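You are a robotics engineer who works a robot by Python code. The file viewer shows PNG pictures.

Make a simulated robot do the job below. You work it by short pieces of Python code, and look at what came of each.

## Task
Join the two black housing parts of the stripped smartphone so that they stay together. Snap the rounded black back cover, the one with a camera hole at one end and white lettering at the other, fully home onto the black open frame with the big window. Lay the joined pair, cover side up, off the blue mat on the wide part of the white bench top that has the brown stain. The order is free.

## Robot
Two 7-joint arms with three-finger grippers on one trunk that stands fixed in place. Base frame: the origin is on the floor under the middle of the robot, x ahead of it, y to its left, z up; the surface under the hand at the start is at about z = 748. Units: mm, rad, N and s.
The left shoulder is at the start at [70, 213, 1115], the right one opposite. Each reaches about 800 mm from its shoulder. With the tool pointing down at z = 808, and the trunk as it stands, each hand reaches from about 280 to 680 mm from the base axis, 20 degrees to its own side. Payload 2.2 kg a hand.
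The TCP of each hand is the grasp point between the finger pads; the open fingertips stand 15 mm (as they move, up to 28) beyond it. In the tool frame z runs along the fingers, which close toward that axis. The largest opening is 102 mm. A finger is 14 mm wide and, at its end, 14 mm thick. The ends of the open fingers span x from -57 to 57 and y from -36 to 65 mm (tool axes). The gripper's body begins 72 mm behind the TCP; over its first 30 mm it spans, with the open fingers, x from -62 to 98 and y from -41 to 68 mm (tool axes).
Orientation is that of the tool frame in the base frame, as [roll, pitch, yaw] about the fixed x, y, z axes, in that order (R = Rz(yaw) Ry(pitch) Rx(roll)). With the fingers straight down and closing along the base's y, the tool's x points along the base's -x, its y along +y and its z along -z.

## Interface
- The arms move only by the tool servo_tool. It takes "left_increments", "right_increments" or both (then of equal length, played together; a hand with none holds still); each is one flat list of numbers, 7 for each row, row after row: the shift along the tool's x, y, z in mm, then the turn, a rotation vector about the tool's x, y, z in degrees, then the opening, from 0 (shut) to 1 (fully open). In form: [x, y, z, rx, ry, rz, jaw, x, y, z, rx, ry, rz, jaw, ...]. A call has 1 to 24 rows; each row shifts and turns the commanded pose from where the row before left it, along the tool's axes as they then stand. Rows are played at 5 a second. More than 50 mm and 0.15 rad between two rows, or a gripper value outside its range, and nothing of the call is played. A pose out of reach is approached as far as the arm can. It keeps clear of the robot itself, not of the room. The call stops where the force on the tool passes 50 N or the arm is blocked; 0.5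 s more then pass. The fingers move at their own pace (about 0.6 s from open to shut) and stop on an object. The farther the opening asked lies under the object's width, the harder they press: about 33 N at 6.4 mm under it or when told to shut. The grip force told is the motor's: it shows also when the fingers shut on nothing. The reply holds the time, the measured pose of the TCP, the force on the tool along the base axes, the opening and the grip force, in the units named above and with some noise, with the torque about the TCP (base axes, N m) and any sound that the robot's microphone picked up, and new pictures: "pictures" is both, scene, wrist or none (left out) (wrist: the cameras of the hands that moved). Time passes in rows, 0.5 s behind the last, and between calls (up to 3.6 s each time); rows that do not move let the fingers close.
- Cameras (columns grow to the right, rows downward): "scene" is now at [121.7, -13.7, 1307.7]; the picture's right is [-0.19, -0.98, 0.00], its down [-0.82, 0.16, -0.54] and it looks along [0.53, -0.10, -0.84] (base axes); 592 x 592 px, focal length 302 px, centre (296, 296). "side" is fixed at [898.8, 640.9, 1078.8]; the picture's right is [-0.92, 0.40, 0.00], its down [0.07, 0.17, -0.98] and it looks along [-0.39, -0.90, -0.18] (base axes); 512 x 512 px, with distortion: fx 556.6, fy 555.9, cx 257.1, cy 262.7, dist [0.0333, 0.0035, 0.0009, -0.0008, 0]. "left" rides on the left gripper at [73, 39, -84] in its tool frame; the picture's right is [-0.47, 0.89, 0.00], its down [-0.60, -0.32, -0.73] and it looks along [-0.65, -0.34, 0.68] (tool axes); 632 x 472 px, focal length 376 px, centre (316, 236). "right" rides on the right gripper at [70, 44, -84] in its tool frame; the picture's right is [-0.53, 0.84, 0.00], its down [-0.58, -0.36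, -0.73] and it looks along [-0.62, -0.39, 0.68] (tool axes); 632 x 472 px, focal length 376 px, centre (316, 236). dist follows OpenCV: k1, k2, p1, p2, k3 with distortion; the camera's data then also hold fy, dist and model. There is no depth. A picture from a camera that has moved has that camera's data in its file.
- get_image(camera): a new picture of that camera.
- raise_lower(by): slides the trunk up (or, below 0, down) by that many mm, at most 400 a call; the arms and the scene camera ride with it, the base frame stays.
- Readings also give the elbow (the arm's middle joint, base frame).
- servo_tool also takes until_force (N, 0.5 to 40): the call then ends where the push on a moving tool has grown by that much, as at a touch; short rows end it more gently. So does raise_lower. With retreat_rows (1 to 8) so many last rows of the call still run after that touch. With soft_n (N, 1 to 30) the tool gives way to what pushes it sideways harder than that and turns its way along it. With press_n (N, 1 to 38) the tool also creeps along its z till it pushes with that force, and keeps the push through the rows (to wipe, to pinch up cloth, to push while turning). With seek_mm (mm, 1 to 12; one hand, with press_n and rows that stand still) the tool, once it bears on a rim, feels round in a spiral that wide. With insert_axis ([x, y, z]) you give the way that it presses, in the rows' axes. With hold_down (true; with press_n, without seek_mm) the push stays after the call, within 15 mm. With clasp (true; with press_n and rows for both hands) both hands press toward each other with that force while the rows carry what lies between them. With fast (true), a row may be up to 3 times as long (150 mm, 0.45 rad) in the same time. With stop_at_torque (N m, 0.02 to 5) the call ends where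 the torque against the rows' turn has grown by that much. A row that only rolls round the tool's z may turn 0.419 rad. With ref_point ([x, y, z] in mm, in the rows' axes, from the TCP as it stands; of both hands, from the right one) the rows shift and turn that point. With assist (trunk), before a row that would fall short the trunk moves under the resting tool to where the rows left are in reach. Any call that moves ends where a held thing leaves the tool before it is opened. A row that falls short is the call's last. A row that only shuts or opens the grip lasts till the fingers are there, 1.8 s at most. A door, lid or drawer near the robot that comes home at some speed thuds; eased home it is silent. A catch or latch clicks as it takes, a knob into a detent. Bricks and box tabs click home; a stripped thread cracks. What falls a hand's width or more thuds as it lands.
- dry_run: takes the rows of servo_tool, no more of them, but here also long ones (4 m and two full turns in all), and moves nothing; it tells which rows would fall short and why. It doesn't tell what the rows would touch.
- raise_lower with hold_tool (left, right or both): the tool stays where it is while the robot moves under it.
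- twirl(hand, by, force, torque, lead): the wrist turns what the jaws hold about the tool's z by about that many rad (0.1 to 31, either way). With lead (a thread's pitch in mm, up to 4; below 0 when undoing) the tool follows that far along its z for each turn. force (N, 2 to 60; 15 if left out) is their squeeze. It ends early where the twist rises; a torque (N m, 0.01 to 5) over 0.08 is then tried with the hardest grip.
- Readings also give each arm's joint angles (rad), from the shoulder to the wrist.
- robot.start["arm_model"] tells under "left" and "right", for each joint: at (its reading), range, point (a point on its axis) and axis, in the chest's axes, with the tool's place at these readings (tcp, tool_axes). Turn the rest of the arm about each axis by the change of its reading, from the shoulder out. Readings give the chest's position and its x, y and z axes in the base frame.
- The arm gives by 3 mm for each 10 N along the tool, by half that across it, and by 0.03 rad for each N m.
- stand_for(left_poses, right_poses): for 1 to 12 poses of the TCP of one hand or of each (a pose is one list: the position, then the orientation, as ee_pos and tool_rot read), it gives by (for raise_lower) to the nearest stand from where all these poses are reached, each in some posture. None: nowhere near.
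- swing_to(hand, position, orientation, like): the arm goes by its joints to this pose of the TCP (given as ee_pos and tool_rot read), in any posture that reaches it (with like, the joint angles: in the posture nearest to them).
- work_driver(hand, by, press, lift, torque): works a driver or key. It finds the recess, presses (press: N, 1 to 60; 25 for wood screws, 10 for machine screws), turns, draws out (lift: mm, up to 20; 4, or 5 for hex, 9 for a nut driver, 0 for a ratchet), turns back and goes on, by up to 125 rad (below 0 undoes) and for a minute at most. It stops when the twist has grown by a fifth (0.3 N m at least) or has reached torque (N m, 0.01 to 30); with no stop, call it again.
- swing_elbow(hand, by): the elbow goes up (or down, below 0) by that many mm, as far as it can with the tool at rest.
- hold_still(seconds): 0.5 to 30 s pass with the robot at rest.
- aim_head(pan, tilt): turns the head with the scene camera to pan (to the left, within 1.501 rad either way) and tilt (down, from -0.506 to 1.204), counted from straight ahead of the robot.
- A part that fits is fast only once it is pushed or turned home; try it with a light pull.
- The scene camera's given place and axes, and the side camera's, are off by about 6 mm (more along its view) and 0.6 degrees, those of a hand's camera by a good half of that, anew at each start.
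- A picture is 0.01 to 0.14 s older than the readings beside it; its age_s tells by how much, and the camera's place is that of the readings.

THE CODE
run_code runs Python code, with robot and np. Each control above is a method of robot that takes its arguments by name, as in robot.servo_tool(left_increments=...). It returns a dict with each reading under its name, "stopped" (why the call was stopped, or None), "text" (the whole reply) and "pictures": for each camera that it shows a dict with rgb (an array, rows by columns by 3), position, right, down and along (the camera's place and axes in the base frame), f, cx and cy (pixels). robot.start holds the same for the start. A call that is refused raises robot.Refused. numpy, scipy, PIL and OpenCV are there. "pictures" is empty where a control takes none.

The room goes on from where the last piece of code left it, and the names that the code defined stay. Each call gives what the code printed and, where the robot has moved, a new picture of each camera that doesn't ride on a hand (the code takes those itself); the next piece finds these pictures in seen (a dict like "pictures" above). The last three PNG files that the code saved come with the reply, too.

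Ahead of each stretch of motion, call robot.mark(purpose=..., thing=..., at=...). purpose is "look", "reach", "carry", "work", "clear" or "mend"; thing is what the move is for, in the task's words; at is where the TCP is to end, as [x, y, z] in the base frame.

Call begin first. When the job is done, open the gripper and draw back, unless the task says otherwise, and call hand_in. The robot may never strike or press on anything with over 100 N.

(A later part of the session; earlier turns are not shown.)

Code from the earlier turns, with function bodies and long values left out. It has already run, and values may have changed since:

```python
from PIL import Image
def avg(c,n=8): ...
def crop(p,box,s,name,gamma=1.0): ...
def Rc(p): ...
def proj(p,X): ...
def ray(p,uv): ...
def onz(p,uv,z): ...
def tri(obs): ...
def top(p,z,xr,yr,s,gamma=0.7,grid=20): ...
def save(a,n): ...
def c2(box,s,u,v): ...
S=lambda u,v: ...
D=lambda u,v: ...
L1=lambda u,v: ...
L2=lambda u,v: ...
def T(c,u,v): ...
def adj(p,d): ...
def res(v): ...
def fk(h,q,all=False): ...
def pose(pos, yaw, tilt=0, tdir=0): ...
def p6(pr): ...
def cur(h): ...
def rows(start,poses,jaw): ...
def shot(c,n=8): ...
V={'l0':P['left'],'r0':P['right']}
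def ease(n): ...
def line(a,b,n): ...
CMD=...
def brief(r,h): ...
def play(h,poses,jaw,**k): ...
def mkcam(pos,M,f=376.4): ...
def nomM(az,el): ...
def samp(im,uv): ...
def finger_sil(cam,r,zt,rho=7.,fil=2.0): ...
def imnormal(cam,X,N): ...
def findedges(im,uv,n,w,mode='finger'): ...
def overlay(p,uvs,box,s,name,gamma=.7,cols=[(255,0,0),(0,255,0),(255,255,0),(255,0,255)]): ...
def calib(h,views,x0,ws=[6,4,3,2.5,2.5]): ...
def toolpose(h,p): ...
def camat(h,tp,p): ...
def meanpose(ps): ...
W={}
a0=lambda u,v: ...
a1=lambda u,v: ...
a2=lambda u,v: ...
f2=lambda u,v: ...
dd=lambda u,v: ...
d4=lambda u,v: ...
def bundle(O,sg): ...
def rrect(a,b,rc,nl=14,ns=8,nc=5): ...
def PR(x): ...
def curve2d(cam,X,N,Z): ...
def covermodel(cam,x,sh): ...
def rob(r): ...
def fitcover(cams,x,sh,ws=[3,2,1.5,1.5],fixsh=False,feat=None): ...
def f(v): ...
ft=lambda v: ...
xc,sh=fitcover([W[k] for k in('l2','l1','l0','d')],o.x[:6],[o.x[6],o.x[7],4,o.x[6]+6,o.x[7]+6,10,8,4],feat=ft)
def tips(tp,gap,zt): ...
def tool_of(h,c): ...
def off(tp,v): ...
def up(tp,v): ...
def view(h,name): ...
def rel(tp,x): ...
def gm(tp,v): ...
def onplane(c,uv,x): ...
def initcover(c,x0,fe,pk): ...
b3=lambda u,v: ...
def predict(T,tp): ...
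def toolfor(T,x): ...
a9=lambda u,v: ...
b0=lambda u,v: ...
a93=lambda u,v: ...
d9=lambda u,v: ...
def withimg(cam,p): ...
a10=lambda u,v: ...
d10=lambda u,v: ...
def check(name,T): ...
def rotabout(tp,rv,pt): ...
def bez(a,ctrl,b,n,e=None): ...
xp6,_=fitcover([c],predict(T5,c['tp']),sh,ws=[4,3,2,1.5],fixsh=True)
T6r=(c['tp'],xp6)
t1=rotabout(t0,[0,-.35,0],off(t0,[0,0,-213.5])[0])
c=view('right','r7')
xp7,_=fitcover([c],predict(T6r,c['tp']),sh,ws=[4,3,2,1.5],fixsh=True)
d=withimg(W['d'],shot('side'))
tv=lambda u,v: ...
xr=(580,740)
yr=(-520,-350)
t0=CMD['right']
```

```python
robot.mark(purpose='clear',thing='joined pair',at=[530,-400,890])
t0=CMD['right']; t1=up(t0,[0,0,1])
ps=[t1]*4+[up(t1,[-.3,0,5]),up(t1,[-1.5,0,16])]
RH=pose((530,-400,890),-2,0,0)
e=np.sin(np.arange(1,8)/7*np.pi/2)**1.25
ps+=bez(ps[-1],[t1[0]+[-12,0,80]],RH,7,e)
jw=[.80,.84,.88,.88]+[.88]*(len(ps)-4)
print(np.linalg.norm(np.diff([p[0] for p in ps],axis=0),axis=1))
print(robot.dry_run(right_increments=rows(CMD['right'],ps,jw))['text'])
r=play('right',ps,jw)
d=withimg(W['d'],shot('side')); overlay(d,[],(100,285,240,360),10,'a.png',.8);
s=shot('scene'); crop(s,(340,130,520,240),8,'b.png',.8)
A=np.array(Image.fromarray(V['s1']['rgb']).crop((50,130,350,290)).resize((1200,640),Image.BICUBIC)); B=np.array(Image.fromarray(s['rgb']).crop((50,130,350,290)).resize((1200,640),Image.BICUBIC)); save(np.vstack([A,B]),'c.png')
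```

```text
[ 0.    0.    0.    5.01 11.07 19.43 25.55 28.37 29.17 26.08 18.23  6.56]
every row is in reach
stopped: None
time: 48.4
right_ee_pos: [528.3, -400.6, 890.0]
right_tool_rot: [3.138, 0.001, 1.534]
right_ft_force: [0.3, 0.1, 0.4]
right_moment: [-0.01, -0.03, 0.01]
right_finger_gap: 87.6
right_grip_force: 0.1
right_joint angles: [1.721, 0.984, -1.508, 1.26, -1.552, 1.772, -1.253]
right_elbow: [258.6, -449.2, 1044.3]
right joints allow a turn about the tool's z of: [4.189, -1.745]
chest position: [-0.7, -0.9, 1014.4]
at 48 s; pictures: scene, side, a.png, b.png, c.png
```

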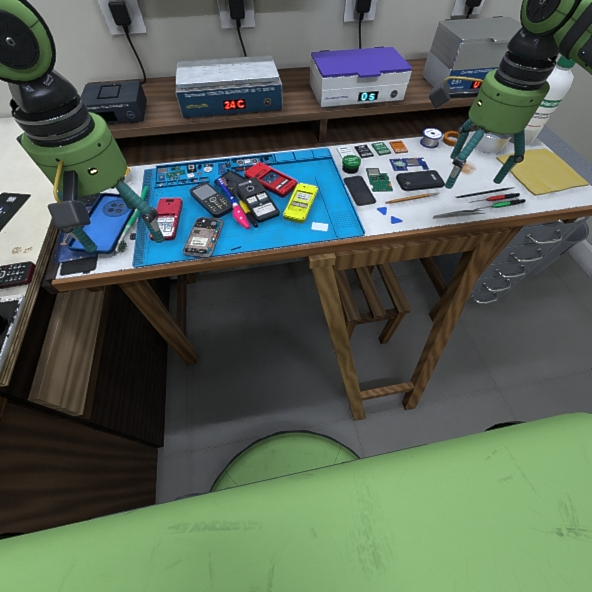

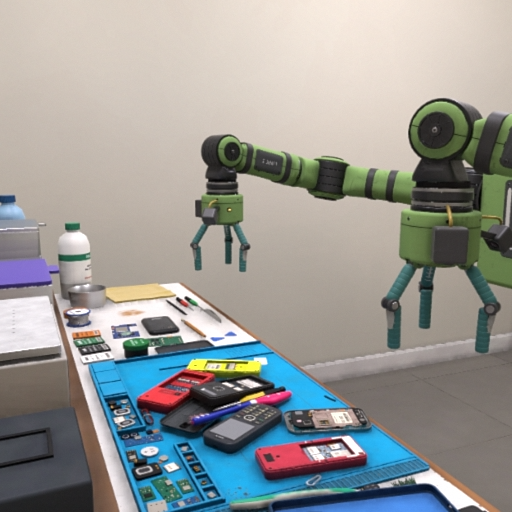

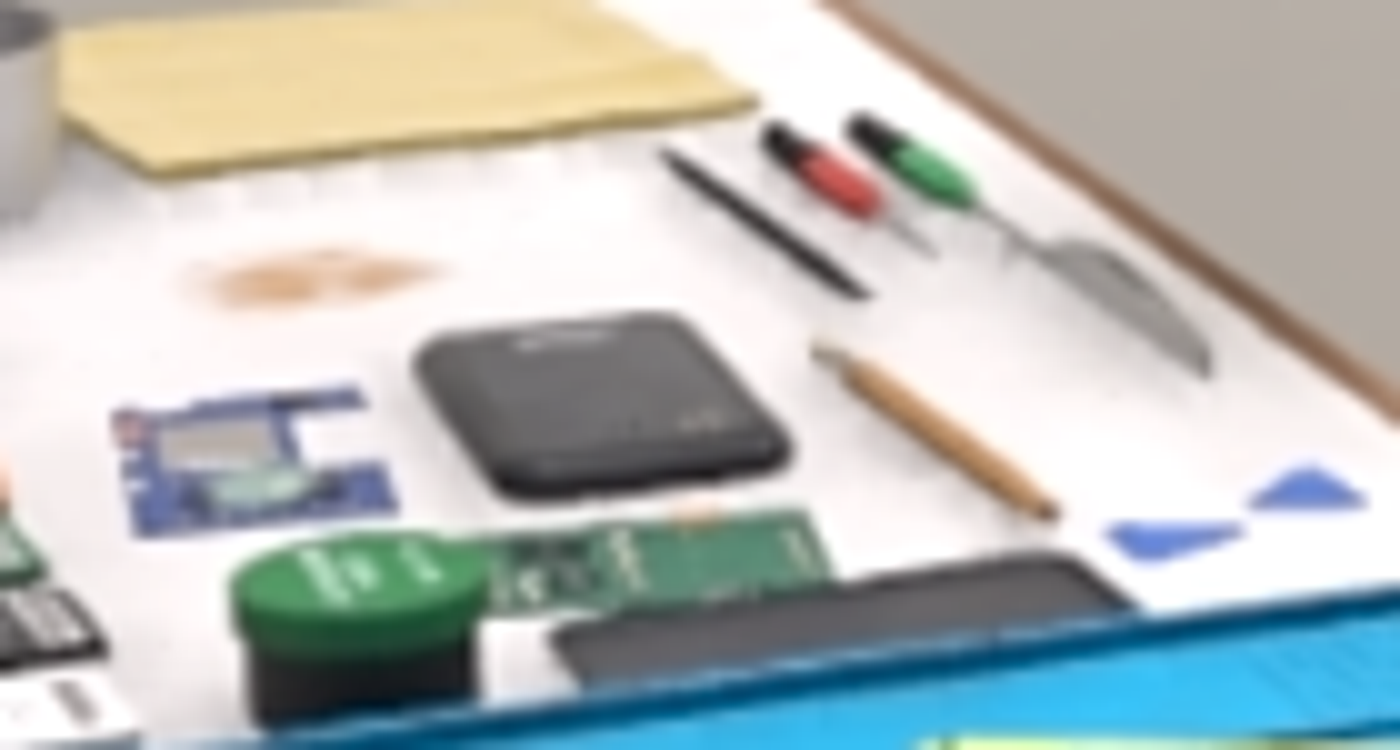

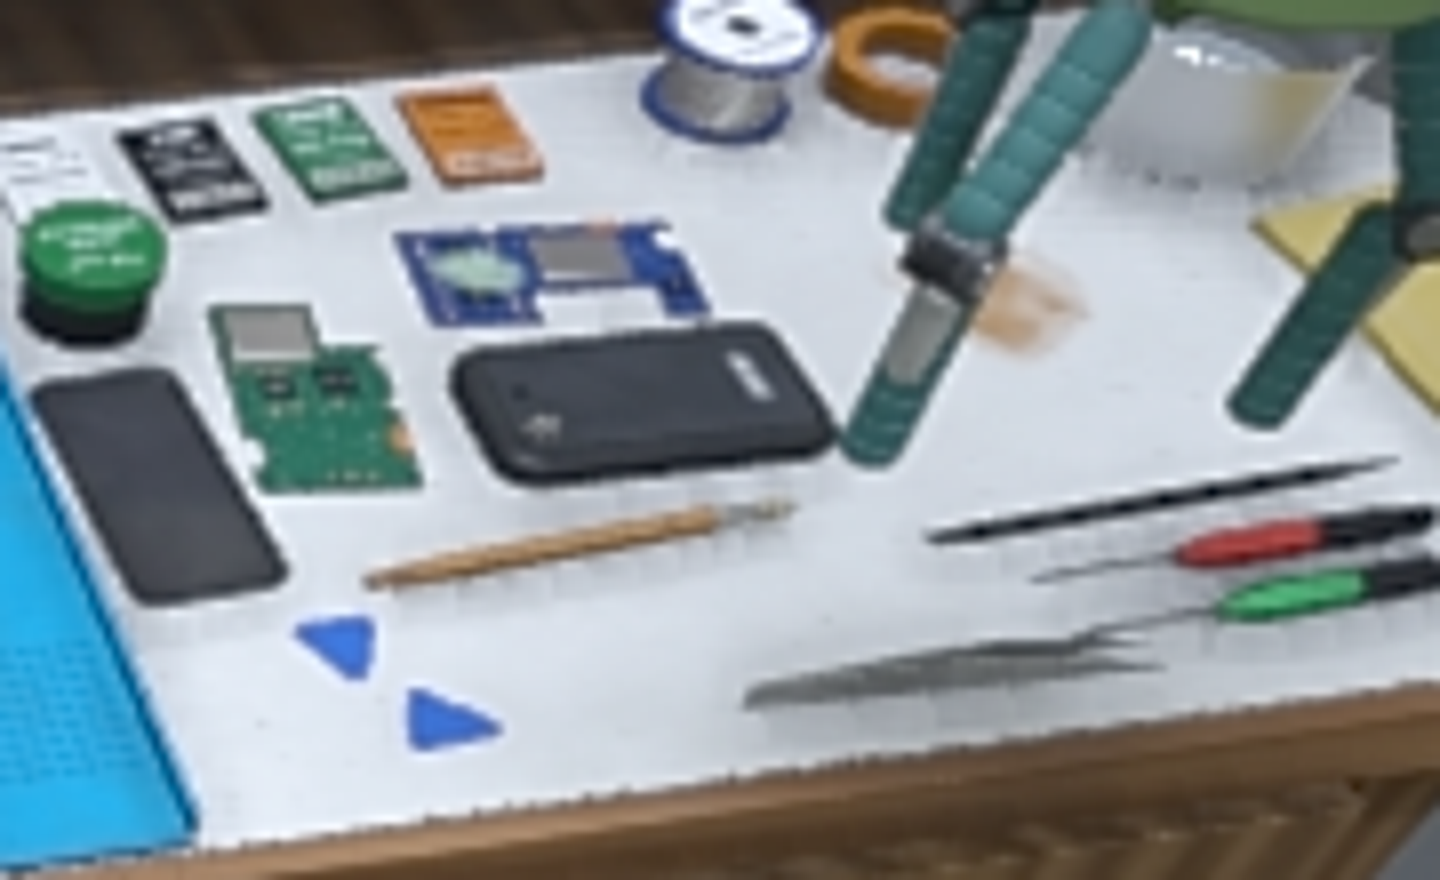

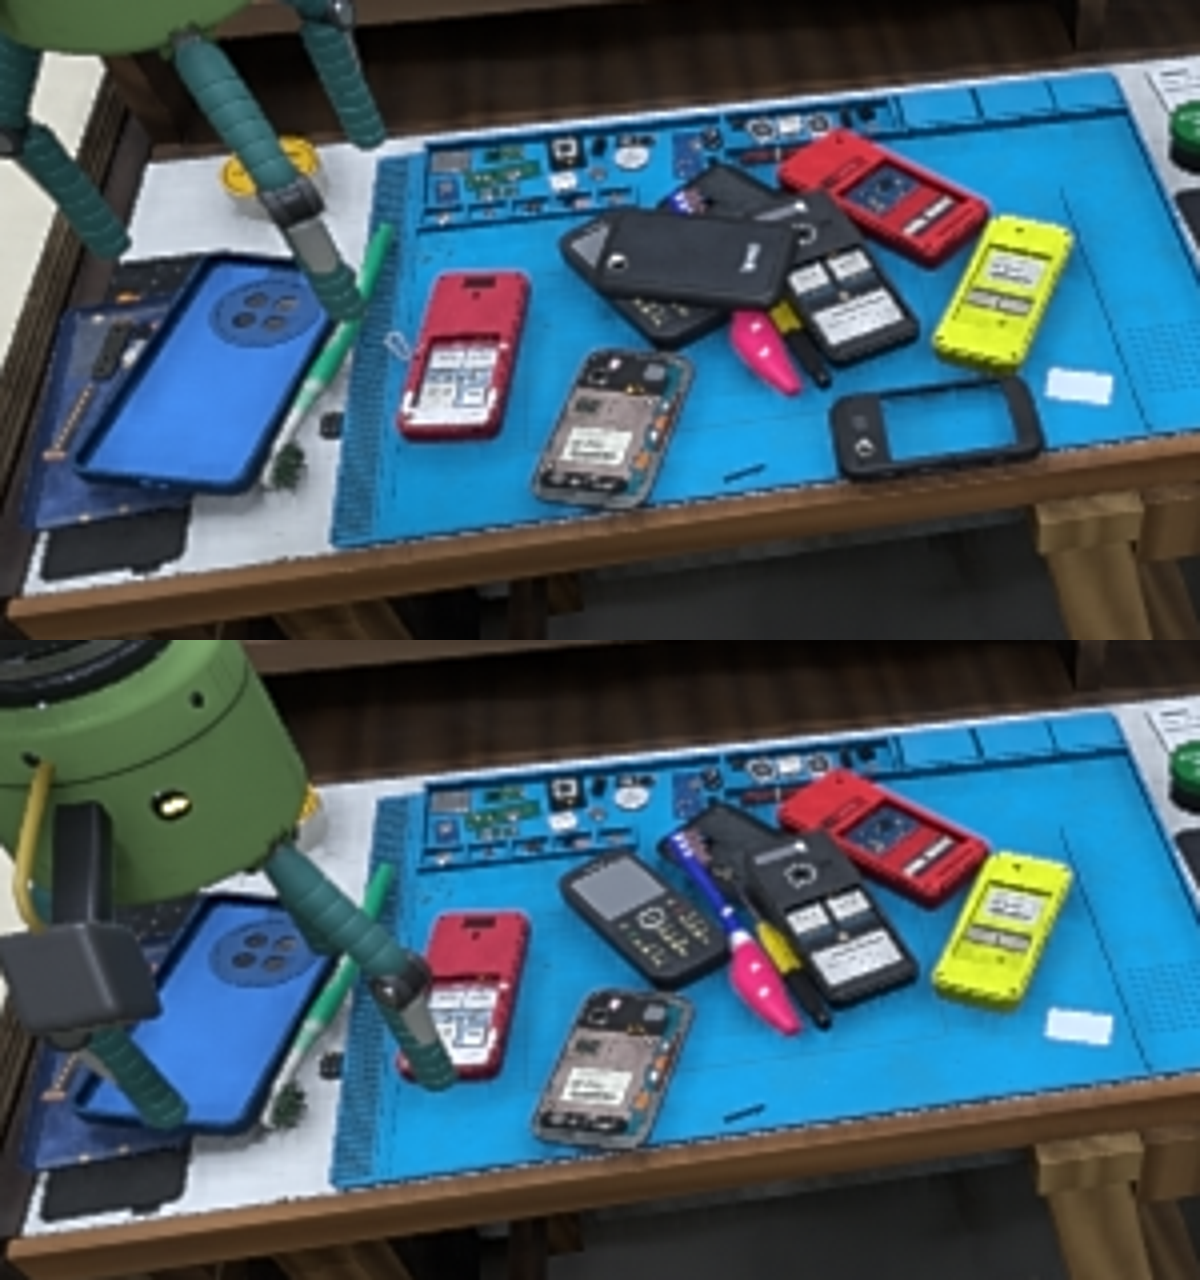

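Request:
hand_in()

```text
Handed in.
```

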